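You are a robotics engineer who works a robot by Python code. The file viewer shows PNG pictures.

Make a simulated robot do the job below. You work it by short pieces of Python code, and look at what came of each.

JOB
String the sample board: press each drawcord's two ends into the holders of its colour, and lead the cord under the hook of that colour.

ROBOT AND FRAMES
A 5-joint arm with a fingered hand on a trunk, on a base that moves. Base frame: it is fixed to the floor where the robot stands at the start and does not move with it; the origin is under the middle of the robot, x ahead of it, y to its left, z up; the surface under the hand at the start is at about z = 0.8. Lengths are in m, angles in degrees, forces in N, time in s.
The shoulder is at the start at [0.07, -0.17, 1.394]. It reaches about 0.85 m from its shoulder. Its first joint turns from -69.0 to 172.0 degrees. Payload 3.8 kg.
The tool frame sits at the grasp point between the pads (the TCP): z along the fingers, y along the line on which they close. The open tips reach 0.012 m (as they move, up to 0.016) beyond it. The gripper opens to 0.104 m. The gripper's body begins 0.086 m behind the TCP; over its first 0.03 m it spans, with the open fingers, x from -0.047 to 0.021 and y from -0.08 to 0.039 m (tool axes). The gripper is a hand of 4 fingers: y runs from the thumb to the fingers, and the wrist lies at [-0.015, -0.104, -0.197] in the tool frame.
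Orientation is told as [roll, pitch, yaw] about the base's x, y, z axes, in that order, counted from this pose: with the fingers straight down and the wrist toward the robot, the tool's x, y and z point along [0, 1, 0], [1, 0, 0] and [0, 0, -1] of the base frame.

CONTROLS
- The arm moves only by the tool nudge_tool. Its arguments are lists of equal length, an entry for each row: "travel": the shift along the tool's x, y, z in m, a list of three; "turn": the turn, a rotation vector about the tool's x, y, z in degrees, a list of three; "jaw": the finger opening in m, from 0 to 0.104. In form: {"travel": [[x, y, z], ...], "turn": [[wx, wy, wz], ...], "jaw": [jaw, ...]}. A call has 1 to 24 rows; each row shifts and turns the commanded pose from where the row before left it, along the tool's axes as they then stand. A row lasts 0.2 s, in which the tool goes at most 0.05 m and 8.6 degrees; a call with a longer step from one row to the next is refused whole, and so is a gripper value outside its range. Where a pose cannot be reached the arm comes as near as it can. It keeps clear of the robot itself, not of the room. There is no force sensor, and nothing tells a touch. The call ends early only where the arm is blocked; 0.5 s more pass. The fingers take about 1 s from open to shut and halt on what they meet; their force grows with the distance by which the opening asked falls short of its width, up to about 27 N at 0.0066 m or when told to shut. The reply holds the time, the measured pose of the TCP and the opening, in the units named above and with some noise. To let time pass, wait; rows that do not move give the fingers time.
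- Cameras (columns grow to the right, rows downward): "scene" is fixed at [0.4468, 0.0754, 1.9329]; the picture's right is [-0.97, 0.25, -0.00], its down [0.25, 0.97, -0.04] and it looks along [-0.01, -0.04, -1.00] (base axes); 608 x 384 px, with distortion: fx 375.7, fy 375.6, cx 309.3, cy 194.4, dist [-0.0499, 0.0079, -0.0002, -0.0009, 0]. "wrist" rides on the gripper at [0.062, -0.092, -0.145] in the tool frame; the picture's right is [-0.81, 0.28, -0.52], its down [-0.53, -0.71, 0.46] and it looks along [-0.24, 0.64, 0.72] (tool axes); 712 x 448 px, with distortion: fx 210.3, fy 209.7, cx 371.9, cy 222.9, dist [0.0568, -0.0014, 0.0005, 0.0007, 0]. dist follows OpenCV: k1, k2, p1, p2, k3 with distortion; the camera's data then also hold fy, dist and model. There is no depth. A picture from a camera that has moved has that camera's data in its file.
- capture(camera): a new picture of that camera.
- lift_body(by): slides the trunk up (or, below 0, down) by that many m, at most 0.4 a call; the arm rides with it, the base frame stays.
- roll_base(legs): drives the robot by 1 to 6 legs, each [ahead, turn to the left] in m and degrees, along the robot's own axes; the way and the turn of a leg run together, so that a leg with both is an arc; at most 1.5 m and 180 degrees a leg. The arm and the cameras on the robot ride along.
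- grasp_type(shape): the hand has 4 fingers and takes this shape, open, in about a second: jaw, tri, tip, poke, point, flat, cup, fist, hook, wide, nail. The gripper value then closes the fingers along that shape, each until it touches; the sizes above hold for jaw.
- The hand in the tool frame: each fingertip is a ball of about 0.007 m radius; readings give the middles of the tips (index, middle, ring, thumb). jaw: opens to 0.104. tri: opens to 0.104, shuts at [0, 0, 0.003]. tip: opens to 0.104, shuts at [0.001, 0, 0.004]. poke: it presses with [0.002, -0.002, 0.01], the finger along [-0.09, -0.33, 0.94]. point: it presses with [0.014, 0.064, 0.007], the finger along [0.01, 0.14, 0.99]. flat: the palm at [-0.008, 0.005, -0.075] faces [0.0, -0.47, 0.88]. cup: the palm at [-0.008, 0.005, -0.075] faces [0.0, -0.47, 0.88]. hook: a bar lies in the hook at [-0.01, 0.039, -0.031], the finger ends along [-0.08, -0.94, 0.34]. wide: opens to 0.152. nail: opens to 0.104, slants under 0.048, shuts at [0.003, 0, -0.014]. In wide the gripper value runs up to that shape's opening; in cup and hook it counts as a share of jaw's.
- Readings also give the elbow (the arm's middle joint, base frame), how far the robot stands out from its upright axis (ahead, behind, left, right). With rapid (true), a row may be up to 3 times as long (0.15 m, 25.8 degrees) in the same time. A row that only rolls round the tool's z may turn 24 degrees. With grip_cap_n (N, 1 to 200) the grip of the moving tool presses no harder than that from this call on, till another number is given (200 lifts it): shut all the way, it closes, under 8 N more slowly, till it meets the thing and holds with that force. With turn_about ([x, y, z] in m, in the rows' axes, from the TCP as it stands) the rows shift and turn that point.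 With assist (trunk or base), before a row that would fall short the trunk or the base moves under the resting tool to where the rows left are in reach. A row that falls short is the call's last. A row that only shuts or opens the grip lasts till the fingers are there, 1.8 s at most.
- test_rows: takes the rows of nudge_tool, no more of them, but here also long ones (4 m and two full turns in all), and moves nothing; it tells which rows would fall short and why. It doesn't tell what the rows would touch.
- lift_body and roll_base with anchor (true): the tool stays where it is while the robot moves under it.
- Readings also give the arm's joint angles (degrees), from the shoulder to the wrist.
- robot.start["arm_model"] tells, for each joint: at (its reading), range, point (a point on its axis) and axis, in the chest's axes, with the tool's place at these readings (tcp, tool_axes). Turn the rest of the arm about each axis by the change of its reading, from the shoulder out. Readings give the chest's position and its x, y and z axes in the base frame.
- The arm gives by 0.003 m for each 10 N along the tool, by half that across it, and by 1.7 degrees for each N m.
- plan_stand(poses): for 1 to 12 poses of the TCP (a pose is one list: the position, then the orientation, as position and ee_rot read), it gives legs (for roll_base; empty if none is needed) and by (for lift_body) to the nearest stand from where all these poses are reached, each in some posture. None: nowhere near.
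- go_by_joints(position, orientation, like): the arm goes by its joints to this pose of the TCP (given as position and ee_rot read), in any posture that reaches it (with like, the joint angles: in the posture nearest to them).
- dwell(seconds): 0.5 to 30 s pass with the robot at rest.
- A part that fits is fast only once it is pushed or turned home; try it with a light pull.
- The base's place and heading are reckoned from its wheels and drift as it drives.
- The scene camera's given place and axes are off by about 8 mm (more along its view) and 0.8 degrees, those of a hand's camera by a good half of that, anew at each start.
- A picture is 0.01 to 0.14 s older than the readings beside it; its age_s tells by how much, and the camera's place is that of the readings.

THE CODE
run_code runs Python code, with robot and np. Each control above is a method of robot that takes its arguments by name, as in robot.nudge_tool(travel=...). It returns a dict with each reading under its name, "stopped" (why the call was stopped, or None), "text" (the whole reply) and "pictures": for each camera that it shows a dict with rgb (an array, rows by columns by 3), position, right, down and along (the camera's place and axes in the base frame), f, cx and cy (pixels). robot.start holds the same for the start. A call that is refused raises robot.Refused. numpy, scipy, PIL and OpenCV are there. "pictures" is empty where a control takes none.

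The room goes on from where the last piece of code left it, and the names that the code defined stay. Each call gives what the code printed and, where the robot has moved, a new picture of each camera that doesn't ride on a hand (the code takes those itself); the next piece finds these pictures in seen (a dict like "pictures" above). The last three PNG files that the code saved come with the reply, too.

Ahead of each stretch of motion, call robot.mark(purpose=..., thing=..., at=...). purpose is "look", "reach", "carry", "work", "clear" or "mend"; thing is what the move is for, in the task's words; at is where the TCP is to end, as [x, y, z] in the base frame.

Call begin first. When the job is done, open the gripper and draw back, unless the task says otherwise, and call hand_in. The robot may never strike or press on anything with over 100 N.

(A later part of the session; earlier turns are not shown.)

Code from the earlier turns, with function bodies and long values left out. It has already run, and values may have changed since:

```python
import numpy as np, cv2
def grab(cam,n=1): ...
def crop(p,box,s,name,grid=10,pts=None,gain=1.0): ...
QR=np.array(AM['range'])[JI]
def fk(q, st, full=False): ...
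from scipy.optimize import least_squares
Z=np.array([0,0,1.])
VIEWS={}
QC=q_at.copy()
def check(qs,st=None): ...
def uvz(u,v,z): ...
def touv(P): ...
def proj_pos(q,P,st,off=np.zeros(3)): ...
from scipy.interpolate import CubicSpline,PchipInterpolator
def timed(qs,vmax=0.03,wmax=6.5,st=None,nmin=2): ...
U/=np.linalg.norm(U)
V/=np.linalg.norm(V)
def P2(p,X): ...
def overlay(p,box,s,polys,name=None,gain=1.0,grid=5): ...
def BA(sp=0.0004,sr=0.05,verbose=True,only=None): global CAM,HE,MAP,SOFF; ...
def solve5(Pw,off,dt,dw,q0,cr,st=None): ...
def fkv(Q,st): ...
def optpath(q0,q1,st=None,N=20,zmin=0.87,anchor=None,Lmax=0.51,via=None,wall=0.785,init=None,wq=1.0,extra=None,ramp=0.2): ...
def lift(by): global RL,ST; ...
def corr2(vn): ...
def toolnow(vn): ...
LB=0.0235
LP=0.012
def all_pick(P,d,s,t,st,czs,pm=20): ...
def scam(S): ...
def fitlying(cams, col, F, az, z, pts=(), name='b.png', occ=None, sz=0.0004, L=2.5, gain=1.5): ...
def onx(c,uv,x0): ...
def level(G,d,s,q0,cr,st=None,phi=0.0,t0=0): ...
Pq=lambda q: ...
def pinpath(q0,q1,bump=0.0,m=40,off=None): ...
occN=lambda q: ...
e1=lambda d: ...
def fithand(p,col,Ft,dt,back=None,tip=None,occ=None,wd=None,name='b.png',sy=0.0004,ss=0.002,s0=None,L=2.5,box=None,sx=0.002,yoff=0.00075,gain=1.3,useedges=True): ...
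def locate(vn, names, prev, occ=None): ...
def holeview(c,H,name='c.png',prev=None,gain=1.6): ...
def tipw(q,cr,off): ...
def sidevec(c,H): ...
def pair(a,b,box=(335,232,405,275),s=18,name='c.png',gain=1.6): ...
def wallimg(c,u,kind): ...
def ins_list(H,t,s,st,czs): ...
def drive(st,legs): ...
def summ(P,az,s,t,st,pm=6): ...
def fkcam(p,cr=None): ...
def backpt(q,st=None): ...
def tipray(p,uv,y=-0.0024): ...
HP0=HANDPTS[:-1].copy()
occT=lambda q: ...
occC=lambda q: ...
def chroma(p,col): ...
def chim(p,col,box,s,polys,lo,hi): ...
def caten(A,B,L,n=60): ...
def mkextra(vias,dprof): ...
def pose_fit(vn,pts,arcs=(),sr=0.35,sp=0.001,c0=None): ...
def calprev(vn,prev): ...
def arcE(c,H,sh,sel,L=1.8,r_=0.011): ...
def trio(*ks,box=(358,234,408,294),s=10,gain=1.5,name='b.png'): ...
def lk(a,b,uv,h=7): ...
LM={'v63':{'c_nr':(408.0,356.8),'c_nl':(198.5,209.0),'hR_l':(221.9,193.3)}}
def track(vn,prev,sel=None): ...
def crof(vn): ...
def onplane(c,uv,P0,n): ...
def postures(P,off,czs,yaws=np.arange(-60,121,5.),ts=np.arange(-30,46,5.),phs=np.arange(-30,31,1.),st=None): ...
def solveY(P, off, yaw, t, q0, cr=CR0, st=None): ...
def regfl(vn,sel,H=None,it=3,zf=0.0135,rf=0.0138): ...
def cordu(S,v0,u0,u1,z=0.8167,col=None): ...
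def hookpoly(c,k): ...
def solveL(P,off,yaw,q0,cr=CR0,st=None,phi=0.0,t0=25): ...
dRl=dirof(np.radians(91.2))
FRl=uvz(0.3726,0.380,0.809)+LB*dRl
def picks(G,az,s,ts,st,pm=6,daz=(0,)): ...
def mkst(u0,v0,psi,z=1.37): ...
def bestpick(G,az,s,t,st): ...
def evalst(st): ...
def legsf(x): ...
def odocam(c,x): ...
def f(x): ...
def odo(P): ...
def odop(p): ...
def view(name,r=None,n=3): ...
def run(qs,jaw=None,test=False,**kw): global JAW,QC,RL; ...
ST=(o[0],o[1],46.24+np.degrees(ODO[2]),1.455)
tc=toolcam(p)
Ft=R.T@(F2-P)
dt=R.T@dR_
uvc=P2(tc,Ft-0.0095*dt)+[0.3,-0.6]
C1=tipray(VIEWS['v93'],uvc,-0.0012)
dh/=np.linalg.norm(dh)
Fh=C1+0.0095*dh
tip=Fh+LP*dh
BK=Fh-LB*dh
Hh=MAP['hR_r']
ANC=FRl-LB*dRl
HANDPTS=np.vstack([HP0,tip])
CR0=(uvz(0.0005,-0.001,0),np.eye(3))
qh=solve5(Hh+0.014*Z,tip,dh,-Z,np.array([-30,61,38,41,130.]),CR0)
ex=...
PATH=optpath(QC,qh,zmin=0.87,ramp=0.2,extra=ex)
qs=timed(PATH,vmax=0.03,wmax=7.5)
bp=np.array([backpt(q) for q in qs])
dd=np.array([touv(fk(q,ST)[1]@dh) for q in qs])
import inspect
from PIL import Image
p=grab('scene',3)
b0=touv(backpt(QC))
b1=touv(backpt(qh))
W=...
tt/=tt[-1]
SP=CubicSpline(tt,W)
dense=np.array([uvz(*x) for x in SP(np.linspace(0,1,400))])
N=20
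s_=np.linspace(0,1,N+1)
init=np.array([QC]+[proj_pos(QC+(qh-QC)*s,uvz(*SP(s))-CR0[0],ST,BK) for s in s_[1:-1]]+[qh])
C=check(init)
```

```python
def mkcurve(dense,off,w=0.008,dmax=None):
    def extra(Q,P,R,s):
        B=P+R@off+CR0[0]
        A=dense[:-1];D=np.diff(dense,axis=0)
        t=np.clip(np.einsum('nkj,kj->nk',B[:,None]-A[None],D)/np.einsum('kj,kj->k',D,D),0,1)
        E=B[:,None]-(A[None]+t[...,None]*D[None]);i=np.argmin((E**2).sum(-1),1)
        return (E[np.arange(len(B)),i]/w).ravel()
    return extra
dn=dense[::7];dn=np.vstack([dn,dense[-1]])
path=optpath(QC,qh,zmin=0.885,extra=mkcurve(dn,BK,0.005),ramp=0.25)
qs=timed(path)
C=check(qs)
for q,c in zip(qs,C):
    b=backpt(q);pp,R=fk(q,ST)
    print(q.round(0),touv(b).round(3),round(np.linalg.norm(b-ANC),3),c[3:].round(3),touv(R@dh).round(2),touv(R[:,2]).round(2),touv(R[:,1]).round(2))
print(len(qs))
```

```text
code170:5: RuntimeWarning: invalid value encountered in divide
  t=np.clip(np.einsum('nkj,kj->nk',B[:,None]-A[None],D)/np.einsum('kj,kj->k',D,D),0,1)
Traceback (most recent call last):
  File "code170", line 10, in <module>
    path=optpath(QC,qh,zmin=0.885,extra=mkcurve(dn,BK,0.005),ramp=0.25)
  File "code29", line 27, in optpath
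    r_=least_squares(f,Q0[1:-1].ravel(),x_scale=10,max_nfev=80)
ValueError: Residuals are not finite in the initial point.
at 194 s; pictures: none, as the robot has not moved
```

```python
dn=np.array([uvz(*x) for x in SP(np.linspace(0,1,50))])
path=optpath(QC,qh,zmin=0.885,extra=mkcurve(dn,BK,0.005),ramp=0.25)
qs=timed(path)
def rep(qs):
    C=check(qs)
    for q,c in zip(qs,C):
        b=backpt(q);pp,R=fk(q,ST)
        print(q.round(0),touv(b).round(3),round(np.linalg.norm(b-ANC),3),c[3:].round(3),touv(R@dh).round(2),touv(R[:,2]).round(2),touv(R[:,1]).round(2))
    print(len(qs))
rep(qs)
```

```text
[-61.  62. 112. -87.  90.] [ 0.375 -0.144  0.819] 0.525 [0.43  0.815 0.247 1.185 0.268 0.965] [ 0.01 -1.    0.03] [ 0.02 -0.69 -0.72] [ 1.    0.03 -0.  ]
[-61.  65. 116. -92.  87.] [ 0.378 -0.133  0.839] 0.513 [0.431 0.837 0.259 1.193 0.265 0.978] [ 0.07 -0.99  0.1 ] [ 0.06 -0.73 -0.68] [ 1.    0.08 -0.  ]
[-61.  68. 120. -97.  85.] [ 0.382 -0.118  0.862] 0.501 [0.435 0.861 0.273 1.201 0.262 0.994] [ 0.13 -0.98  0.16] [ 0.11 -0.77 -0.63] [0.99 0.14 0.  ]
[ -61.   71.  123. -101.   82.] [ 0.39  -0.102  0.884] 0.488 [0.44  0.883 0.287 1.21  0.261 1.007] [ 0.19 -0.96  0.22] [ 0.17 -0.8  -0.58] [0.98 0.21 0.01]
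[ -60.   75.  125. -104.   80.] [ 0.402 -0.086  0.903] 0.476 [0.45  0.902 0.301 1.219 0.264 1.019] [ 0.24 -0.93  0.27] [ 0.23 -0.81 -0.54] [0.96 0.27 0.01]
[ -59.   78.  125. -106.   77.] [ 0.417 -0.071  0.92 ] 0.466 [0.463 0.916 0.314 1.228 0.271 1.028] [ 0.29 -0.9   0.31] [ 0.29 -0.82 -0.5 ] [0.95 0.32 0.02]
[ -58.   81.  124. -106.   75.] [ 0.437 -0.057  0.933] 0.459 [0.481 0.921 0.325 1.237 0.283 1.033] [ 0.33 -0.87  0.36] [ 0.35 -0.82 -0.45] [0.93 0.38 0.03]
[ -58.   84.  122. -104.   73.] [ 0.461 -0.047  0.941] 0.455 [0.503 0.923 0.335 1.245 0.3   1.035] [ 0.36 -0.84  0.4 ] [ 0.4  -0.82 -0.42] [0.9  0.42 0.04]
[ -57.   87.  118. -100.   71.] [ 0.488 -0.04   0.944] 0.456 [0.528 0.922 0.342 1.253 0.322 1.034] [ 0.4  -0.81  0.43] [ 0.44 -0.81 -0.39] [0.88 0.47 0.03]
[-57.  89. 113. -94.  69.] [ 0.516 -0.037  0.941] 0.46 [0.553 0.919 0.346 1.259 0.347 1.031] [ 0.45 -0.78  0.44] [ 0.48 -0.8  -0.37] [0.86 0.51 0.  ]
[-58.  90. 108. -85.  67.] [ 0.543 -0.037  0.932] 0.467 [0.577 0.914 0.35  1.263 0.373 1.027] [ 0.5  -0.74  0.44] [ 0.5  -0.78 -0.37] [ 0.83  0.56 -0.04]
[-58.  91. 103. -77.  66.] [ 0.564 -0.039  0.921] 0.474 [0.599 0.911 0.351 1.265 0.397 1.024] [ 0.56 -0.71  0.42] [ 0.53 -0.75 -0.39] [ 0.79  0.6  -0.09]
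[-59.  91.  98. -68.  65.] [ 0.582 -0.04   0.91 ] 0.48 [0.616 0.907 0.353 1.267 0.418 1.023] [ 0.62 -0.68  0.38] [ 0.54 -0.72 -0.43] [ 0.76  0.64 -0.13]
[-59.  92.  93. -59.  65.] [ 0.598 -0.039  0.901] 0.485 [0.631 0.897 0.354 1.268 0.437 1.024] [ 0.68 -0.66  0.33] [ 0.55 -0.69 -0.47] [ 0.72  0.68 -0.16]
[-59.  92.  89. -50.  64.] [ 0.612 -0.038  0.893] 0.489 [0.645 0.889 0.354 1.269 0.457 1.027] [ 0.72 -0.63  0.27] [ 0.55 -0.65 -0.52] [ 0.68  0.72 -0.18]
[-59.  92.  85. -42.  65.] [ 0.624 -0.036  0.888] 0.493 [0.659 0.882 0.355 1.269 0.475 1.031] [ 0.76 -0.61  0.21] [ 0.55 -0.61 -0.58] [ 0.63  0.75 -0.19]
[-58.  92.  81. -33.  65.] [ 0.634 -0.034  0.886] 0.496 [0.671 0.878 0.355 1.27  0.493 1.037] [ 0.8  -0.59  0.14] [ 0.54 -0.56 -0.63] [ 0.59  0.78 -0.19]
[-58.  92.  77. -24.  66.] [ 0.642 -0.032  0.885] 0.498 [0.681 0.876 0.355 1.27  0.51  1.044] [ 0.82 -0.56  0.07] [ 0.52 -0.51 -0.69] [ 0.55  0.81 -0.19]
[-58.  92.  73. -15.  66.] [ 0.647 -0.031  0.884] 0.5 [0.687 0.874 0.355 1.27  0.525 1.051] [ 0.85 -0.53 -0.01] [ 0.49 -0.46 -0.74] [ 0.51  0.84 -0.18]
[-57.  92.  69.  -6.  67.] [ 0.648 -0.031  0.885] 0.5 [0.691 0.874 0.355 1.27  0.538 1.059] [ 0.86 -0.5  -0.09] [ 0.46 -0.41 -0.79] [ 0.47  0.87 -0.18]
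[-57.  92.  65.   2.  67.] [ 0.646 -0.031  0.887] 0.5 [0.691 0.875 0.354 1.269 0.549 1.066] [ 0.87 -0.46 -0.17] [ 0.42 -0.35 -0.84] [ 0.42  0.89 -0.16]
[-57.  91.  62.  11.  68.] [ 0.642 -0.032  0.89 ] 0.499 [0.688 0.877 0.353 1.268 0.559 1.074] [ 0.87 -0.42 -0.25] [ 0.37 -0.3  -0.88] [ 0.38  0.91 -0.15]
[-56.  91.  58.  20.  69.] [ 0.633 -0.034  0.894] 0.497 [0.684 0.88  0.352 1.266 0.567 1.08 ] [ 0.86 -0.38 -0.34] [ 0.3  -0.24 -0.92] [ 0.35  0.93 -0.12]
[-55.  89.  55.  29.  71.] [ 0.622 -0.037  0.898] 0.494 [0.677 0.882 0.349 1.261 0.571 1.083] [ 0.83 -0.34 -0.44] [ 0.23 -0.17 -0.96] [ 0.33  0.94 -0.09]
[-54.  88.  52.  36.  73.] [ 0.61  -0.04   0.902] 0.491 [0.67  0.883 0.345 1.256 0.572 1.084] [ 0.79 -0.31 -0.53] [ 0.15 -0.09 -0.98] [ 0.33  0.94 -0.04]
[-52.  85.  50.  41.  76.] [ 0.599 -0.042  0.905] 0.488 [0.664 0.884 0.34  1.248 0.571 1.082] [ 0.74 -0.29 -0.6 ] [ 0.09 -0.02 -1.  ] [0.36 0.93 0.01]
[-50.  83.  48.  45.  79.] [ 0.592 -0.043  0.907] 0.487 [0.661 0.883 0.335 1.24  0.568 1.077] [ 0.69 -0.28 -0.67] [ 0.03  0.06 -1.  ] [0.41 0.91 0.06]
[-48.  81.  47.  48.  83.] [ 0.587 -0.044  0.908] 0.485 [0.659 0.882 0.329 1.231 0.564 1.071] [ 0.63 -0.28 -0.72] [-0.02  0.13 -0.99] [0.48 0.87 0.1 ]
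[-46.  79.  46.  49.  87.] [ 0.585 -0.044  0.908] 0.484 [0.658 0.88  0.324 1.223 0.56  1.064] [ 0.58 -0.28 -0.77] [-0.06  0.19 -0.98] [0.55 0.83 0.13]
[-44.  77.  44.  50.  91.] [ 0.584 -0.044  0.907] 0.484 [0.659 0.878 0.32  1.214 0.556 1.056] [ 0.52 -0.27 -0.81] [-0.09  0.26 -0.96] [0.61 0.77 0.15]
[-42.  75.  43.  50.  95.] [ 0.584 -0.044  0.906] 0.484 [0.659 0.875 0.315 1.205 0.551 1.048] [ 0.45 -0.26 -0.85] [-0.11  0.32 -0.94] [0.68 0.71 0.16]
[-40.  74.  42.  51. 100.] [ 0.584 -0.044  0.904] 0.484 [0.659 0.872 0.311 1.196 0.546 1.039] [ 0.39 -0.24 -0.89] [-0.13  0.38 -0.91] [0.75 0.64 0.17]
[-38.  72.  41.  51. 104.] [ 0.586 -0.045  0.901] 0.484 [0.659 0.869 0.307 1.187 0.542 1.03 ] [ 0.33 -0.22 -0.92] [-0.14  0.44 -0.89] [0.8  0.57 0.16]
[-36.  70.  40.  50. 109.] [ 0.587 -0.045  0.898] 0.484 [0.658 0.865 0.303 1.178 0.537 1.02 ] [ 0.26 -0.2  -0.94] [-0.14  0.5  -0.85] [0.85 0.5  0.15]
[-34.  69.  39.  50. 113.] [ 0.589 -0.045  0.895] 0.485 [0.657 0.86  0.299 1.17  0.532 1.01 ] [ 0.2  -0.16 -0.97] [-0.14  0.56 -0.81] [0.9  0.42 0.13]
[-33.  67.  38.  49. 117.] [ 0.591 -0.046  0.89 ] 0.485 [0.655 0.856 0.296 1.161 0.527 1.   ] [ 0.14 -0.12 -0.98] [-0.14  0.62 -0.77] [0.94 0.34 0.1 ]
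[-31.  65.  37.  49. 122.] [ 0.593 -0.046  0.886] 0.486 [0.652 0.851 0.292 1.152 0.521 0.99 ] [ 0.08 -0.07 -0.99] [-0.13  0.67 -0.73] [0.96 0.26 0.07]
[-30.  64.  36.  49. 126.] [ 0.594 -0.047  0.882] 0.486 [0.651 0.847 0.289 1.145 0.517 0.982] [ 0.03 -0.03 -1.  ] [-0.12  0.71 -0.69] [0.98 0.19 0.03]
[-29.  64.  35.  48. 128.] [ 0.595 -0.047  0.88 ] 0.487 [0.652 0.844 0.288 1.141 0.515 0.977] [ 0.  0. -1.] [-0.11  0.74 -0.67] [0.99 0.16 0.01]
39
at 194 s; pictures: none, as the robot has not moved
```

```python
for q7 in (70,90,110,128):
  for uu,vv in ((0.55,-0.035),(0.58,-0.035),(0.60,-0.035),(0.58,-0.01),(0.60,-0.01),(0.55,0.0)):
    def f(x):
        b=touv(backpt(np.array([-63,x[0],x[1],0,q7])));return b[:2]-[uu,vv]
    s=least_squares(f,[90,70]);q=np.array([-63,s.x[0],s.x[1],0,q7]);b=touv(backpt(q));c=check([q])[0]
    print(q7,uu,vv,q.round(0),b.round(3),np.abs(s.fun).max().round(4),c[3:].round(3))
```

```text
70 0.55 -0.035 [-63.  89.  76.   0.  70.] [ 0.55  -0.035  0.825] 0.0 [0.605 0.808 0.346 1.259 0.49  1.019]
70 0.58 -0.035 [-63.  91.  73.   0.  70.] [ 0.58  -0.035  0.841] 0.0 [0.632 0.825 0.352 1.266 0.509 1.033]
70 0.6 -0.035 [-63.  93.  71.   0.  70.] [ 0.6   -0.035  0.853] 0.0 [0.649 0.838 0.356 1.27  0.522 1.043]
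70 0.58 -0.01 [-63.  94.  75.   0.  70.] [ 0.58  -0.01   0.848] 0.0 [0.63  0.832 0.359 1.273 0.512 1.04 ]
70 0.6 -0.01 [-63.  96.  72.   0.  70.] [ 0.6   -0.01   0.859] 0.0 [0.647 0.844 0.362 1.277 0.524 1.049]
70 0.55 0.0 [-63.  93.  78.   0.  70.] [ 0.55  -0.     0.835] 0.0 [0.603 0.818 0.356 1.27  0.494 1.03 ]
90 0.55 -0.035 [-63.  88.  75.   0.  90.] [ 0.55  -0.035  0.825] 0.0 [0.617 0.808 0.343 1.257 0.491 1.018]
90 0.58 -0.035 [-63.  90.  72.   0.  90.] [ 0.58  -0.035  0.842] 0.0 [0.644 0.826 0.35  1.263 0.511 1.032]
90 0.6 -0.035 [-63.  92.  70.   0.  90.] [ 0.6   -0.035  0.853] 0.0 [0.661 0.839 0.354 1.267 0.523 1.042]
90 0.58 -0.01 [-63.  93.  73.   0.  90.] [ 0.58  -0.01   0.848] 0.0 [0.643 0.833 0.357 1.27  0.514 1.039]
90 0.6 -0.01 [-63.  95.  71.   0.  90.] [ 0.6  -0.01  0.86] 0.0 [0.661 0.845 0.36  1.274 0.526 1.048]
90 0.55 0.0 [-63.  92.  77.   0.  90.] [ 0.55  -0.     0.835] 0.0 [0.617 0.818 0.354 1.267 0.496 1.028]
110 0.55 -0.035 [-63.  87.  74.   0. 110.] [ 0.55  -0.035  0.826] 0.0 [0.619 0.803 0.34  1.253 0.489 1.015]
110 0.58 -0.035 [-63.  89.  71.   0. 110.] [ 0.58  -0.035  0.842] 0.0 [0.646 0.821 0.347 1.26  0.509 1.029]
110 0.6 -0.035 [-63.  91.  69.   0. 110.] [ 0.6   -0.035  0.854] 0.0 [0.664 0.834 0.351 1.264 0.522 1.039]
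110 0.58 -0.01 [-63.  92.  73.   0. 110.] [ 0.58  -0.01   0.848] 0.0 [0.647 0.828 0.354 1.267 0.513 1.036]
110 0.6 -0.01 [-63.  93.  70.   0. 110.] [ 0.6  -0.01  0.86] 0.0 [0.665 0.84  0.357 1.271 0.525 1.046]
110 0.55 0.0 [-63.  91.  76.   0. 110.] [ 0.55  -0.     0.835] 0.0 [0.621 0.813 0.35  1.264 0.495 1.025]
128 0.55 -0.035 [-63.  85.  74.   0. 128.] [ 0.55  -0.035  0.826] 0.0 [0.612 0.799 0.336 1.25  0.485 1.011]
128 0.58 -0.035 [-63.  88.  71.   0. 128.] [ 0.58  -0.035  0.842] 0.0 [0.64  0.817 0.343 1.257 0.506 1.025]
128 0.6 -0.035 [-63.  90.  69.   0. 128.] [ 0.6   -0.035  0.854] 0.0 [0.659 0.829 0.348 1.261 0.519 1.035]
128 0.58 -0.01 [-63.  91.  72.   0. 128.] [ 0.58  -0.01   0.848] 0.0 [0.643 0.823 0.35  1.264 0.51  1.032]
128 0.6 -0.01 [-63.  92.  70.   0. 128.] [ 0.6  -0.01  0.86] 0.0 [0.661 0.835 0.354 1.268 0.523 1.042]
128 0.55 0.0 [-63.  89.  76.   0. 128.] [0.55  0.    0.836] 0.0 [0.615 0.809 0.347 1.26  0.491 1.021]
at 194 s; pictures: none, as the robot has not moved
```

```python
ST0=ST;ST2=ST[:3]+(ST[3]+0.07,)
b0=touv(backpt(QC,ST2));b1=touv(backpt(qh,ST2))
W=np.array([b0,(0.385,-0.115,0.91),(0.42,-0.07,0.94),(0.48,-0.043,0.95),(0.54,-0.036,0.94),b1])
tt=np.r_[0,np.cumsum(np.linalg.norm(np.diff(W,axis=0),axis=1))];tt/=tt[-1]
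SP=CubicSpline(tt,W);dn=np.array([uvz(*x) for x in SP(np.linspace(0,1,50))])
def mkcurve(dense,off,w=0.008,wz=0.03):
    def extra(Q,P,R,s):
        B=P+R@off+CR0[0]
        A=dense[:-1];D=np.diff(dense,axis=0);K=np.array([1/w,1/w,1/wz])
        t=np.clip(np.einsum('nkj,kj->nk',(B[:,None]-A[None])*K,D*K)/np.einsum('kj,kj->k',D*K,D*K),0,1)
        E=(B[:,None]-(A[None]+t[...,None]*D[None]))*K;i=np.argmin((E**2).sum(-1),1)
        return E[np.arange(len(B)),i].ravel()
    return extra
QR0=QR.copy();QR[0,0]=-68
path=optpath(QC,qh,st=ST2,zmin=0.89,extra=mkcurve(dn,BK,0.012,0.04),ramp=0.12)
QR[:]=QR0
qs=timed(path,st=ST2)
def rep(qs,st=None):
    st=st or ST;C=check(qs,st)
    for q,c in zip(qs,C):
        b=backpt(q,st);pp,R=fk(q,st)
        print(q.round(0),touv(b).round(3),round(np.linalg.norm(b-ANC),3),c[3:].round(3),touv(R@dh).round(2),touv(R[:,2]).round(2),touv(R[:,1]).round(2))
    print(len(qs))
rep(qs,ST2)
```

```text
[-61.  63. 111. -84.  92.] [ 0.379 -0.14   0.882] 0.525 [0.434 0.878 0.249 1.257 0.272 1.033] [ 0.02 -1.   -0.02] [ 0.02 -0.66 -0.75] [ 1.    0.04 -0.  ]
[-62.  66. 113. -82.  92.] [ 0.389 -0.119  0.889] 0.506 [0.442 0.885 0.263 1.267 0.276 1.043] [ 0.09 -1.   -0.04] [ 0.06 -0.63 -0.77] [ 0.99  0.1  -0.  ]
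[-62.  70. 114. -80.  94.] [ 0.403 -0.097  0.898] 0.486 [0.455 0.892 0.281 1.279 0.284 1.053] [ 0.16 -0.98 -0.07] [ 0.11 -0.61 -0.79] [0.98 0.18 0.  ]
[-63.  74. 114. -77.  95.] [ 0.421 -0.077  0.904] 0.469 [0.471 0.899 0.297 1.29  0.297 1.06 ] [ 0.23 -0.97 -0.09] [ 0.16 -0.58 -0.8 ] [0.97 0.24 0.02]
[-63.  78. 112. -74.  96.] [ 0.443 -0.061  0.909] 0.457 [0.491 0.903 0.312 1.3   0.313 1.064] [ 0.28 -0.95 -0.11] [ 0.2  -0.55 -0.81] [0.95 0.3  0.04]
[-63.  81. 109. -69.  98.] [ 0.467 -0.049  0.911] 0.451 [0.514 0.905 0.323 1.309 0.335 1.066] [ 0.33 -0.94 -0.13] [ 0.23 -0.52 -0.82] [0.94 0.34 0.05]
[-63.  84. 105. -63. 100.] [ 0.494 -0.041  0.912] 0.45 [0.539 0.905 0.332 1.316 0.36  1.067] [ 0.36 -0.92 -0.16] [ 0.25 -0.49 -0.84] [0.93 0.37 0.07]
[-63.  86.  99. -55. 102.] [ 0.522 -0.037  0.91 ] 0.454 [0.566 0.903 0.338 1.322 0.389 1.069] [ 0.39 -0.9  -0.2 ] [ 0.25 -0.44 -0.86] [0.92 0.39 0.07]
[-63.  87.  94. -46. 104.] [ 0.543 -0.036  0.908] 0.46 [0.588 0.898 0.341 1.325 0.416 1.071] [ 0.4  -0.88 -0.26] [ 0.24 -0.39 -0.89] [0.91 0.41 0.06]
[-63.  88.  88. -37. 106.] [ 0.56  -0.037  0.906] 0.467 [0.608 0.895 0.343 1.326 0.439 1.074] [ 0.4  -0.86 -0.32] [ 0.21 -0.34 -0.92] [0.91 0.42 0.05]
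[-62.  88.  83. -29. 108.] [ 0.573 -0.038  0.906] 0.473 [0.624 0.892 0.342 1.325 0.459 1.078] [ 0.38 -0.84 -0.39] [ 0.17 -0.28 -0.95] [0.91 0.42 0.03]
[-61.  87.  79. -20. 110.] [ 0.582 -0.04   0.907] 0.479 [0.637 0.89  0.341 1.323 0.477 1.083] [ 0.36 -0.81 -0.47] [ 0.12 -0.21 -0.97] [0.91 0.42 0.02]
[-59.  85.  74. -11. 111.] [ 0.589 -0.041  0.909] 0.484 [0.646 0.89  0.337 1.319 0.493 1.087] [ 0.33 -0.77 -0.55] [ 0.07 -0.13 -0.99] [0.91 0.41 0.01]
[-57.  84.  70.  -3. 113.] [ 0.594 -0.043  0.913] 0.488 [0.653 0.89  0.332 1.313 0.505 1.091] [ 0.29 -0.71 -0.64] [ 0.02 -0.03 -1.  ] [0.92 0.39 0.  ]
[-55.  81.  65.   5. 115.] [ 0.596 -0.044  0.917] 0.491 [0.656 0.892 0.327 1.305 0.513 1.092] [ 0.24 -0.65 -0.72] [-0.02  0.06 -1.  ] [0.93 0.37 0.  ]
[-52.  79.  62.  12. 117.] [ 0.597 -0.045  0.922] 0.494 [0.658 0.894 0.321 1.295 0.519 1.092] [ 0.2  -0.58 -0.79] [-0.06  0.16 -0.98] [0.94 0.34 0.  ]
[-49.  77.  58.  18. 118.] [ 0.598 -0.046  0.927] 0.496 [0.658 0.897 0.314 1.284 0.522 1.089] [ 0.16 -0.51 -0.85] [-0.08  0.26 -0.96] [0.95 0.32 0.  ]
[-45.  74.  54.  24. 120.] [ 0.598 -0.046  0.931] 0.498 [0.657 0.899 0.308 1.272 0.523 1.085] [ 0.12 -0.42 -0.9 ] [-0.1   0.36 -0.93] [0.96 0.29 0.01]
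[-42.  72.  50.  30. 122.] [ 0.597 -0.047  0.936] 0.499 [0.656 0.903 0.302 1.259 0.523 1.079] [ 0.08 -0.33 -0.94] [-0.11  0.46 -0.88] [0.97 0.26 0.01]
[-38.  69.  46.  36. 124.] [ 0.597 -0.047  0.94 ] 0.5 [0.654 0.906 0.297 1.245 0.522 1.071] [ 0.05 -0.23 -0.97] [-0.12  0.55 -0.83] [0.97 0.23 0.01]
[-34.  67.  41.  41. 125.] [ 0.596 -0.047  0.945] 0.501 [0.653 0.909 0.292 1.23  0.519 1.061] [ 0.03 -0.13 -0.99] [-0.12  0.63 -0.76] [0.98 0.2  0.01]
[-31.  65.  37.  46. 127.] [ 0.595 -0.047  0.948] 0.502 [0.652 0.913 0.289 1.218 0.516 1.052] [ 0.01 -0.05 -1.  ] [-0.11  0.7  -0.7 ] [0.98 0.17 0.02]
[-29.  64.  35.  48. 128.] [ 0.595 -0.047  0.95 ] 0.502 [0.652 0.914 0.288 1.211 0.515 1.047] [ 0.  0. -1.] [-0.11  0.74 -0.67] [0.99 0.16 0.01]
23
at 194 s; pictures: none, as the robot has not moved
```

```python
ST3=ST0[:3]+(ST0[3]+0.005,)
qh2=solve5(Hh+uvz(0.001,0.017,0.024),tip,dh,-Z,qh,CR0,ST3);print(qh2)
b0=touv(backpt(QC,ST2));b1=touv(backpt(qh2,ST2))
W=np.array([b0,(0.385,-0.115,0.905),(0.42,-0.07,0.925),(0.48,-0.04,0.93),(0.54,-0.03,0.93),b1])
tt=np.r_[0,np.cumsum(np.linalg.norm(np.diff(W,axis=0),axis=1))];tt/=tt[-1]
SP=CubicSpline(tt,W);dn=np.array([uvz(*x) for x in SP(np.linspace(0,1,50))])
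QR[0,0]=-68
path=optpath(QC,qh2,st=ST2,zmin=0.89,extra=mkcurve(dn,BK,0.012,0.04),ramp=0.12)
QR[:]=QR0
qs=timed(path,st=ST2);rep(qs,ST2)
print(run(qs,test=True))
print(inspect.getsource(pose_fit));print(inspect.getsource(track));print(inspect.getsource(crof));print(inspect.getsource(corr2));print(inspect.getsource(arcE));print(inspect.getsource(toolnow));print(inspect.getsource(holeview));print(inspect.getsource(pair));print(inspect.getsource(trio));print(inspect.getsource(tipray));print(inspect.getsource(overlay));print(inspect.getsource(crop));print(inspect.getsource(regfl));print(list(LM.keys()),list(MAP.keys()))
```

```text
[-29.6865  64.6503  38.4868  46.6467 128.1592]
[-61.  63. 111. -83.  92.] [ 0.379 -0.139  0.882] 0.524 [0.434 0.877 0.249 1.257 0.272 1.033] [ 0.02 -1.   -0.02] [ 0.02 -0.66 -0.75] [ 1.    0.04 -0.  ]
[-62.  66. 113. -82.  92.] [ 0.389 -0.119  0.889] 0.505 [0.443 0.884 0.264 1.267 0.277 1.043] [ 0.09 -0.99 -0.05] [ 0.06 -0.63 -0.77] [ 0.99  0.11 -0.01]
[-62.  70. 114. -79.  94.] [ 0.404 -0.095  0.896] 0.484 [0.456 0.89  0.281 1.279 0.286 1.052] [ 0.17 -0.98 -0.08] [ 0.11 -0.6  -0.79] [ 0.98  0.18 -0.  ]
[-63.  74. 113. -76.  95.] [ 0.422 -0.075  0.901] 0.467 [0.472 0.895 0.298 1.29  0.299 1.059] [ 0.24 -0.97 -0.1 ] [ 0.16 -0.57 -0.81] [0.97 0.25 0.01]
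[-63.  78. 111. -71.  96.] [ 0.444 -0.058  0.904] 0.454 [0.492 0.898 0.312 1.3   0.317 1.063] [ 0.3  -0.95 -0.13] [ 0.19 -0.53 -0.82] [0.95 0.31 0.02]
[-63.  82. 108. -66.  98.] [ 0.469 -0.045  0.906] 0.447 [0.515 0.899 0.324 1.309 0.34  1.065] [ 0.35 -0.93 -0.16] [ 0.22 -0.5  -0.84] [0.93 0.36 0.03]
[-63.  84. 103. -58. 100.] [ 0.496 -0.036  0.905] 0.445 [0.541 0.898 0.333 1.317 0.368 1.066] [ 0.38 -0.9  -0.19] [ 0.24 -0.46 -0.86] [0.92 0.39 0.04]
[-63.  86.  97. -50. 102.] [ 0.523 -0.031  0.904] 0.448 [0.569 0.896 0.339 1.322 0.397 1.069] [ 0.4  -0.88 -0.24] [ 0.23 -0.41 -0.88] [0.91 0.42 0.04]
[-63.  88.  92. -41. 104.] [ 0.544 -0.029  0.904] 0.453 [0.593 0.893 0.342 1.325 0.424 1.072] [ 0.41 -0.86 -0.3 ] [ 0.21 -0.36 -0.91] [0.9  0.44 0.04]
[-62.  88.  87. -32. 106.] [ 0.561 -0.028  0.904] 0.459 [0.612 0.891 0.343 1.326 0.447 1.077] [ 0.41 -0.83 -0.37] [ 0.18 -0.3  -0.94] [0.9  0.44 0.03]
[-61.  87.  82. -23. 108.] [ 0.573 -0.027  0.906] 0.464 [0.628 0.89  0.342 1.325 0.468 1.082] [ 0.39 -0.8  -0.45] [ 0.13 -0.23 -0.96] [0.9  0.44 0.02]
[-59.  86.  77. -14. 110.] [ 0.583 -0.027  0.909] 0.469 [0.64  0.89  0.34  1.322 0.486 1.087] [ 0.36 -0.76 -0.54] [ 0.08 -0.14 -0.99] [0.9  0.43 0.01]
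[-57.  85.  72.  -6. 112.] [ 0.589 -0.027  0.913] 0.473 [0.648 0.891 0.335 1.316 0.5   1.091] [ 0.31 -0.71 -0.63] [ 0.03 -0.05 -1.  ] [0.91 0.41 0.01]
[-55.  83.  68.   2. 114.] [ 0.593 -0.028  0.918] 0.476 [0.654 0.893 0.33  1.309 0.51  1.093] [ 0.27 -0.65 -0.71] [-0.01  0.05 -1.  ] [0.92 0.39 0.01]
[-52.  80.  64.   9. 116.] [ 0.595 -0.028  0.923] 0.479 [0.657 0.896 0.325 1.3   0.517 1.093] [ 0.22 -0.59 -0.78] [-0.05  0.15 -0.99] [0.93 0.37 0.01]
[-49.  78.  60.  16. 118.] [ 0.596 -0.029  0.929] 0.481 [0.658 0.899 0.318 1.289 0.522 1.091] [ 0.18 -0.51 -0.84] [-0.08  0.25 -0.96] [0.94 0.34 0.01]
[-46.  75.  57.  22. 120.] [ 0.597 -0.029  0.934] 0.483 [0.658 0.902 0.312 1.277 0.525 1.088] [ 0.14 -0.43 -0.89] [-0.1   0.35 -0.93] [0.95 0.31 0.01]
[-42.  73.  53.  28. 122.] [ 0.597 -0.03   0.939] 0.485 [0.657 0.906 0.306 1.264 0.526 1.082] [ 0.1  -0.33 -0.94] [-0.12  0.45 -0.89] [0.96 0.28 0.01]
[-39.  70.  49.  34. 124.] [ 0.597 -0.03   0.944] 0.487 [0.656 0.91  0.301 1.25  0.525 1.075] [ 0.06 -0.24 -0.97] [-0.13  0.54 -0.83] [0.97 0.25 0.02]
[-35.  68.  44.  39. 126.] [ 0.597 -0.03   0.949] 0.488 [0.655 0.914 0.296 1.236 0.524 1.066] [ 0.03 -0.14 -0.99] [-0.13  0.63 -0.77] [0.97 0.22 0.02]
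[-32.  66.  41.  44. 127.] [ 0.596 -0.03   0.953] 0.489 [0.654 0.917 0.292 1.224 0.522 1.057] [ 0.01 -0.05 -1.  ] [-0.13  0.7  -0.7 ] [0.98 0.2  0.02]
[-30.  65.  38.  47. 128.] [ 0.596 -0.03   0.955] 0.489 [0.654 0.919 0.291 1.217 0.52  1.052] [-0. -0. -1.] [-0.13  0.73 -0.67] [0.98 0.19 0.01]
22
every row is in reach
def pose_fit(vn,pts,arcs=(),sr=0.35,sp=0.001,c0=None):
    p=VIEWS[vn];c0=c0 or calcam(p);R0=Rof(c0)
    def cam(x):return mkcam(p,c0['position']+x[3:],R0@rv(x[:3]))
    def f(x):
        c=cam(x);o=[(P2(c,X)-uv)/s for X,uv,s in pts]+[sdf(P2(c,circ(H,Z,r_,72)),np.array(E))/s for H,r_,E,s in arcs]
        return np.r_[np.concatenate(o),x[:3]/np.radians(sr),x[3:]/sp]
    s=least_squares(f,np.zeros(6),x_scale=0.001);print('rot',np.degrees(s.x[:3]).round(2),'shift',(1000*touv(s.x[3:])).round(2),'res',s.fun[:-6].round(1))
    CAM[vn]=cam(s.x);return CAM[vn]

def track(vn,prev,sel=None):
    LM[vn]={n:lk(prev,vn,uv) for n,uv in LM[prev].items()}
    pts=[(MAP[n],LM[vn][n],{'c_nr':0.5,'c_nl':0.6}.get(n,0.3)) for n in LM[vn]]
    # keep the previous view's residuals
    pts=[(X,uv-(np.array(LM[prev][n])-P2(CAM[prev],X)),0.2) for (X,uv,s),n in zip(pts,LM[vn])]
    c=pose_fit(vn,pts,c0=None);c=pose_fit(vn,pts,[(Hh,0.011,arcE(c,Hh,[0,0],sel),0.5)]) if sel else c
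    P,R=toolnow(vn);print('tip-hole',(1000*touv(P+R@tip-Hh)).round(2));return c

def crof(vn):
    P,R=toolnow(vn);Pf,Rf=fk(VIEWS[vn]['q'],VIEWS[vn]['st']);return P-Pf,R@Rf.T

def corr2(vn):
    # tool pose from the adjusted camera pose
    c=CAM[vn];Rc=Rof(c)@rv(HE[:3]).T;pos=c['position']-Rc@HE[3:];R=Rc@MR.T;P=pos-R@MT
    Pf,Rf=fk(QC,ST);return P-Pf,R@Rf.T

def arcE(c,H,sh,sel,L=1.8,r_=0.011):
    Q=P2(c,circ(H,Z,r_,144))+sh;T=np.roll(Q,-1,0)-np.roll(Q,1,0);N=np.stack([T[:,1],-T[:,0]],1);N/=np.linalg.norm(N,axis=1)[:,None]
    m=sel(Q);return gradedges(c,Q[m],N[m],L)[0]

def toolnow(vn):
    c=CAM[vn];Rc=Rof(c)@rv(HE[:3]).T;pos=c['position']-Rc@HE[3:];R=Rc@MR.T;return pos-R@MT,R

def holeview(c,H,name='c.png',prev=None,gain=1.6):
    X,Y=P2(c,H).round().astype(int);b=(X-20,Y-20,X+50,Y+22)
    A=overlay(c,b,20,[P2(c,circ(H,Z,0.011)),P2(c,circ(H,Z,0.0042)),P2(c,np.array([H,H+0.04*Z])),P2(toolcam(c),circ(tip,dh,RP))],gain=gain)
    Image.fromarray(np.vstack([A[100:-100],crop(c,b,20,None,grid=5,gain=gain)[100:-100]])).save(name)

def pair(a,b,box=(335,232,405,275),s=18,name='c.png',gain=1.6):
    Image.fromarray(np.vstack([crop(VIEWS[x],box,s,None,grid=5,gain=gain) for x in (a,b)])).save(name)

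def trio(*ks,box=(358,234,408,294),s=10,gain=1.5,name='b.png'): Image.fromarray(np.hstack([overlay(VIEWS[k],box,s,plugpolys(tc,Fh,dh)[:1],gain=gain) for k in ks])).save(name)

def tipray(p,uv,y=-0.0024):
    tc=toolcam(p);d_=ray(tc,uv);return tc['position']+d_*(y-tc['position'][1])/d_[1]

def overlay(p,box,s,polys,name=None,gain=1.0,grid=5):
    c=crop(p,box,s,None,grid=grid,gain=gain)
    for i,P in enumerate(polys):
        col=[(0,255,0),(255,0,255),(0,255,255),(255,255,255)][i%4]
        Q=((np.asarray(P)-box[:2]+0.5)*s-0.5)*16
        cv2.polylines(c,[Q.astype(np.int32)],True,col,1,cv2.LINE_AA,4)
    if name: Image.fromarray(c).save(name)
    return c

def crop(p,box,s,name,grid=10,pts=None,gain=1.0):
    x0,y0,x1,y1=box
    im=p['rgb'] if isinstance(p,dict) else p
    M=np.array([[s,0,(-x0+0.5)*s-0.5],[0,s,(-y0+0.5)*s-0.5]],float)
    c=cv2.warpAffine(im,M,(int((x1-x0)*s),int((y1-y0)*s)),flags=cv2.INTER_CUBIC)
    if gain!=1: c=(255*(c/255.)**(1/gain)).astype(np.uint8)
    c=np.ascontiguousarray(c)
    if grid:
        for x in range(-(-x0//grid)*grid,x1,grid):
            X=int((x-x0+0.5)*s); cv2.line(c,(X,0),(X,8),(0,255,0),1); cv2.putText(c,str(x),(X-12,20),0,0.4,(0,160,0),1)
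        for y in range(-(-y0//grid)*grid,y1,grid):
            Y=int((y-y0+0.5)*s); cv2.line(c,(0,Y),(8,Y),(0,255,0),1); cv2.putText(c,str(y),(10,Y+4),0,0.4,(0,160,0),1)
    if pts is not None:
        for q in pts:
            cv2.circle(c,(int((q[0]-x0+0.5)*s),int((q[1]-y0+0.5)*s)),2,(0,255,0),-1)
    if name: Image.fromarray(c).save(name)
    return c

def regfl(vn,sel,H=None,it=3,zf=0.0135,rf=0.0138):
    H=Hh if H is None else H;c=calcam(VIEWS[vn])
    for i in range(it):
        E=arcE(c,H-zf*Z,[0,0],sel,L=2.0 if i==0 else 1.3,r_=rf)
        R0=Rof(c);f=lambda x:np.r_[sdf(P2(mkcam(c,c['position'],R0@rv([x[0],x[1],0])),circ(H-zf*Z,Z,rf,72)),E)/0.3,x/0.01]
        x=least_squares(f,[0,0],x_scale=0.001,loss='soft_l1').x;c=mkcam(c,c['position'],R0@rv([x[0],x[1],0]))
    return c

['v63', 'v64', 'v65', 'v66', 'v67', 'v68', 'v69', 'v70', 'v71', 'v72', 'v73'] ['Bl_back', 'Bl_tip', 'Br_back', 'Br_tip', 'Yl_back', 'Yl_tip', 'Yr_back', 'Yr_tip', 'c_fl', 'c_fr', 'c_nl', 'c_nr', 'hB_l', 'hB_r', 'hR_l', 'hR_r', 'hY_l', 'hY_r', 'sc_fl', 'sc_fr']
at 194 s; pictures: scene
```

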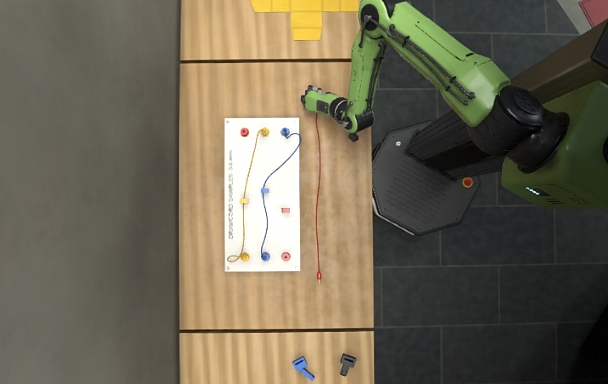

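```python
QR[0,0]=-68
ex0=mkcurve(dn,BK,0.012,0.04)
def ex(Q,P,R,s):
    B=P+R@BK;u=B@U
    return np.r_[ex0(Q,P,R,s),np.clip(np.interp(u,[0.376,0.42,0.48,0.56],[0.87,0.922,0.925,0.90])-B[:,2],0,None)/0.003]
path=optpath(QC,qh2,st=ST2,zmin=0.89,extra=ex,ramp=0.12)
QR[:]=QR0
qs=timed(path,st=ST2);rep(qs,ST2)
t_=run(qs,test=True);print(t_)
if 'every row' in t_ and check(qs,ST2)[:,0].max()<0.62 and len(qs)<=24:
    robot.mark(purpose='carry',thing="red drawcord's right end",at=[float(x) for x in fk(qh2,ST3)[0]])
    lift(0.07);view('v94')
    pair('v93','v94',box=(340,220,420,280),s=12,name='a.png')
```

```text
[-61.  63. 112. -84.  92.] [ 0.379 -0.14   0.884] 0.526 [0.434 0.88  0.249 1.256 0.271 1.034] [ 0.01 -1.   -0.01] [ 0.02 -0.66 -0.75] [1.   0.03 0.  ]
[-61.  66. 114. -85.  93.] [ 0.388 -0.121  0.895] 0.509 [0.442 0.89  0.263 1.266 0.274 1.045] [ 0.07 -1.   -0.02] [ 0.07 -0.65 -0.76] [1.   0.08 0.01]
[-62.  70. 116. -84.  94.] [ 0.402 -0.099  0.906] 0.49 [0.454 0.902 0.281 1.278 0.28  1.056] [ 0.13 -0.99 -0.04] [ 0.12 -0.63 -0.77] [0.99 0.15 0.03]
[-62.  74. 116. -83.  96.] [ 0.418 -0.079  0.917] 0.474 [0.468 0.912 0.298 1.29  0.289 1.065] [ 0.2  -0.98 -0.05] [ 0.17 -0.61 -0.78] [0.98 0.21 0.06]
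[-63.  78. 115. -81.  98.] [ 0.438 -0.061  0.923] 0.461 [0.487 0.918 0.313 1.301 0.303 1.07 ] [ 0.25 -0.97 -0.07] [ 0.22 -0.58 -0.78] [0.96 0.26 0.08]
[-63.  82. 112. -76. 100.] [ 0.462 -0.048  0.925] 0.452 [0.509 0.919 0.325 1.31  0.323 1.072] [ 0.3  -0.95 -0.09] [ 0.26 -0.55 -0.8 ] [0.95 0.3  0.1 ]
[-63.  85. 108. -69. 102.] [ 0.489 -0.038  0.923] 0.449 [0.534 0.917 0.333 1.317 0.348 1.071] [ 0.33 -0.93 -0.13] [ 0.28 -0.5  -0.82] [0.94 0.33 0.11]
[-63.  86. 102. -61. 104.] [ 0.514 -0.033  0.918] 0.45 [0.559 0.911 0.339 1.322 0.376 1.071] [ 0.36 -0.91 -0.18] [ 0.27 -0.45 -0.85] [0.93 0.36 0.11]
[-63.  87.  97. -52. 106.] [ 0.534 -0.03   0.913] 0.453 [0.579 0.905 0.342 1.325 0.401 1.072] [ 0.37 -0.9  -0.24] [ 0.25 -0.4  -0.88] [0.92 0.37 0.1 ]
[-63.  88.  92. -43. 108.] [ 0.551 -0.028  0.91 ] 0.457 [0.596 0.899 0.343 1.326 0.424 1.073] [ 0.37 -0.87 -0.31] [ 0.22 -0.34 -0.91] [0.92 0.38 0.08]
[-62.  88.  87. -35. 109.] [ 0.564 -0.028  0.908] 0.461 [0.613 0.894 0.343 1.326 0.445 1.077] [ 0.37 -0.85 -0.38] [ 0.18 -0.28 -0.94] [0.92 0.39 0.06]
[-61.  87.  83. -26. 111.] [ 0.575 -0.027  0.907] 0.465 [0.626 0.891 0.342 1.324 0.464 1.08 ] [ 0.35 -0.82 -0.46] [ 0.14 -0.21 -0.97] [0.92 0.39 0.05]
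[-59.  86.  78. -17. 113.] [ 0.583 -0.027  0.909] 0.469 [0.638 0.89  0.339 1.321 0.481 1.085] [ 0.32 -0.78 -0.54] [ 0.09 -0.13 -0.99] [0.92 0.38 0.03]
[-57.  84.  74.  -9. 115.] [ 0.589 -0.027  0.912] 0.473 [0.646 0.89  0.335 1.316 0.495 1.088] [ 0.29 -0.72 -0.63] [ 0.04 -0.04 -1.  ] [0.93 0.37 0.02]
[-55.  82.  69.  -0. 116.] [ 0.593 -0.028  0.917] 0.476 [0.652 0.891 0.33  1.308 0.506 1.091] [ 0.24 -0.66 -0.71] [-0.01  0.05 -1.  ] [0.94 0.35 0.01]
[-52.  80.  65.   7. 118.] [ 0.596 -0.028  0.922] 0.479 [0.655 0.894 0.324 1.3   0.514 1.091] [ 0.2  -0.59 -0.78] [-0.05  0.15 -0.99] [0.94 0.33 0.01]
[-49.  78.  61.  14. 120.] [ 0.597 -0.029  0.927] 0.481 [0.657 0.897 0.318 1.289 0.52  1.09 ] [ 0.16 -0.51 -0.84] [-0.08  0.26 -0.96] [0.95 0.31 0.01]
[-46.  75.  57.  21. 121.] [ 0.598 -0.029  0.932] 0.483 [0.657 0.901 0.312 1.277 0.523 1.087] [ 0.12 -0.43 -0.9 ] [-0.1   0.35 -0.93] [0.96 0.29 0.01]
[-42.  73.  53.  27. 123.] [ 0.598 -0.03   0.938] 0.485 [0.657 0.904 0.306 1.264 0.525 1.081] [ 0.09 -0.34 -0.94] [-0.12  0.45 -0.88] [0.96 0.27 0.01]
[-39.  70.  49.  33. 124.] [ 0.598 -0.03   0.943] 0.486 [0.655 0.909 0.301 1.251 0.525 1.074] [ 0.05 -0.24 -0.97] [-0.13  0.54 -0.83] [0.97 0.24 0.01]
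[-35.  68.  45.  39. 126.] [ 0.597 -0.03   0.948] 0.488 [0.655 0.913 0.296 1.236 0.523 1.066] [ 0.03 -0.14 -0.99] [-0.13  0.63 -0.77] [0.98 0.22 0.01]
[-32.  66.  41.  44. 127.] [ 0.596 -0.03   0.953] 0.489 [0.654 0.917 0.292 1.224 0.522 1.057] [ 0.01 -0.05 -1.  ] [-0.13  0.7  -0.7 ] [0.98 0.2  0.01]
[-30.  65.  38.  47. 128.] [ 0.596 -0.03   0.955] 0.489 [0.654 0.919 0.291 1.217 0.52  1.052] [-0. -0. -1.] [-0.13  0.73 -0.67] [0.98 0.19 0.01]
23
every row is in reach
t 195.3 pos [0.3198, -0.2581, 0.8701] rot [-42.0, 0.3, -13.7] w 0.0095 stopped None
  q [-60.4, 60.9, 0.0, 109.8, 0.0, -84.0, 91.0] base [-0.118, 0.0864, 46.2] chest [-0.1184, 0.0872, 1.3577] [0.6916, 0.7223, -0.0001] tips [0.0031, 0.0108, -0.0132] [0.0027, -0.0136, -0.0144]
at 195 s; pictures: scene, a.png
```

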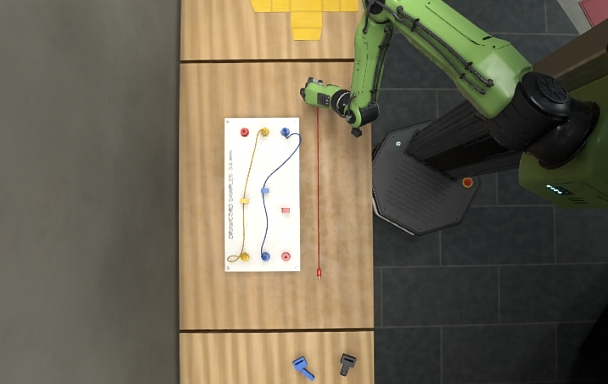

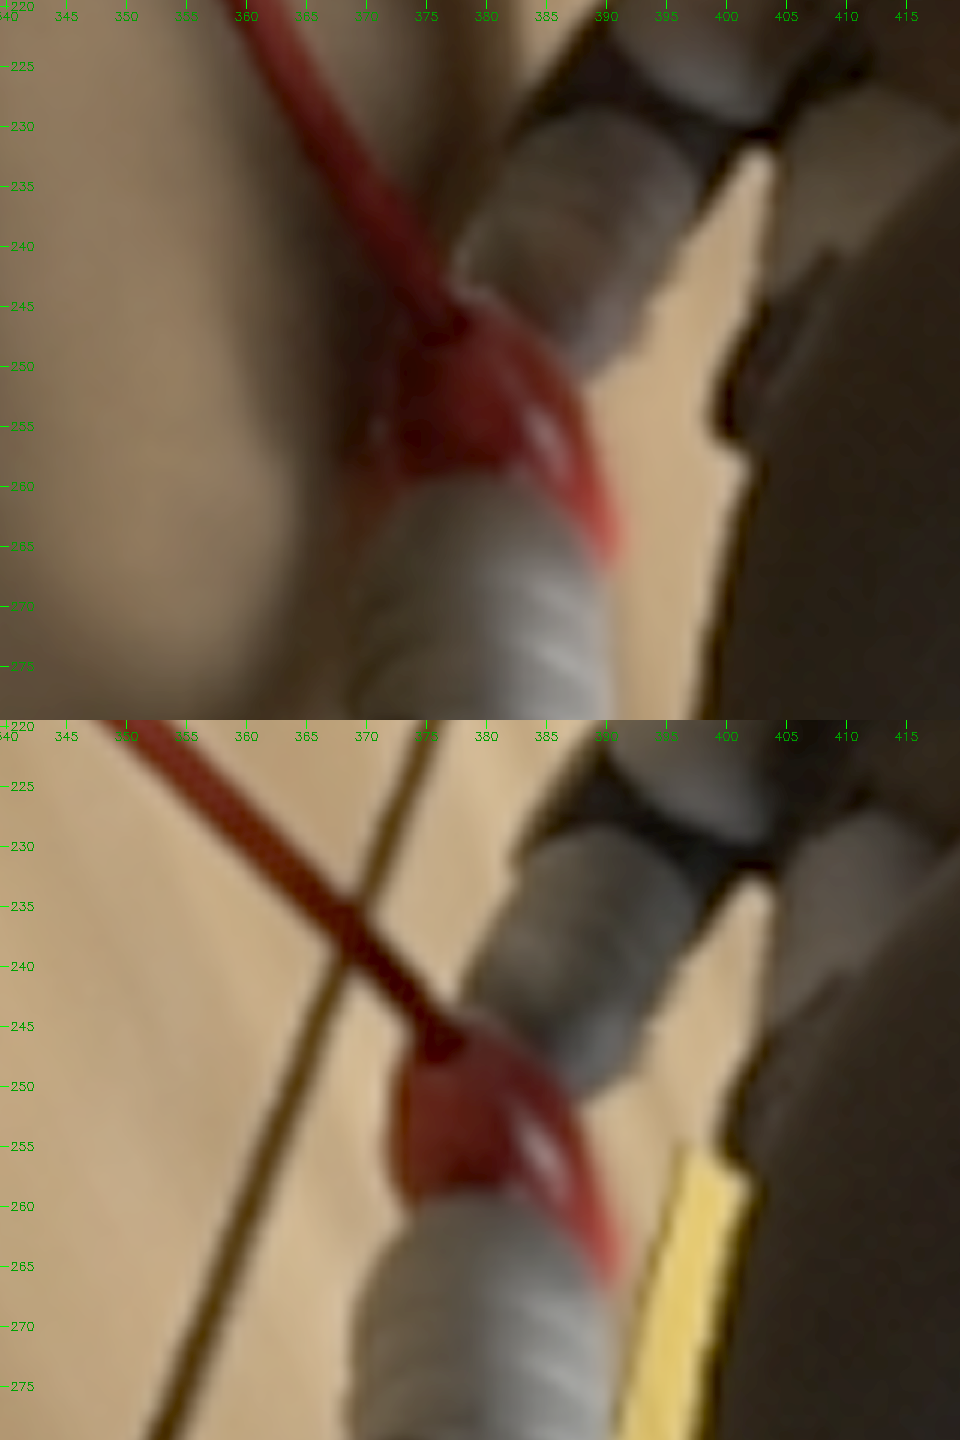

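```python
run(qs);p=view('v95')
Image.fromarray(np.clip(p['rgb'],0,255).astype(np.uint8)).resize((1424,896),Image.LANCZOS).save('w.png')
pair('v94','v95',box=(340,220,420,280),s=12,name='a.png')
s_=grab('scene',3);crop(s_,(200,90,360,300),5,'s.png',grid=0)
```

```text
t 200.6 pos [0.5684, -0.165, 0.9341] rot [47.9, -1.1, -3.2] w 0.0096 stopped None
  q [-29.5, 64.5, 0.0, 38.3, 0.0, 46.8, 127.9] base [-0.118, 0.0864, 46.2] chest [-0.1203, 0.0889, 1.3594] [0.6915, 0.7223, 0.0] tips [0.0044, 0.0108, -0.0148] [0.0027, -0.0139, -0.015]
  dq [ 0.2 -0.2 -0.2  0.2 -0.3] dP uvz mm [-0.9 -1.   1.2] dR [-0.1 -0.2 -0. ]
at 201 s; pictures: scene, w.png, a.png, s.png
```

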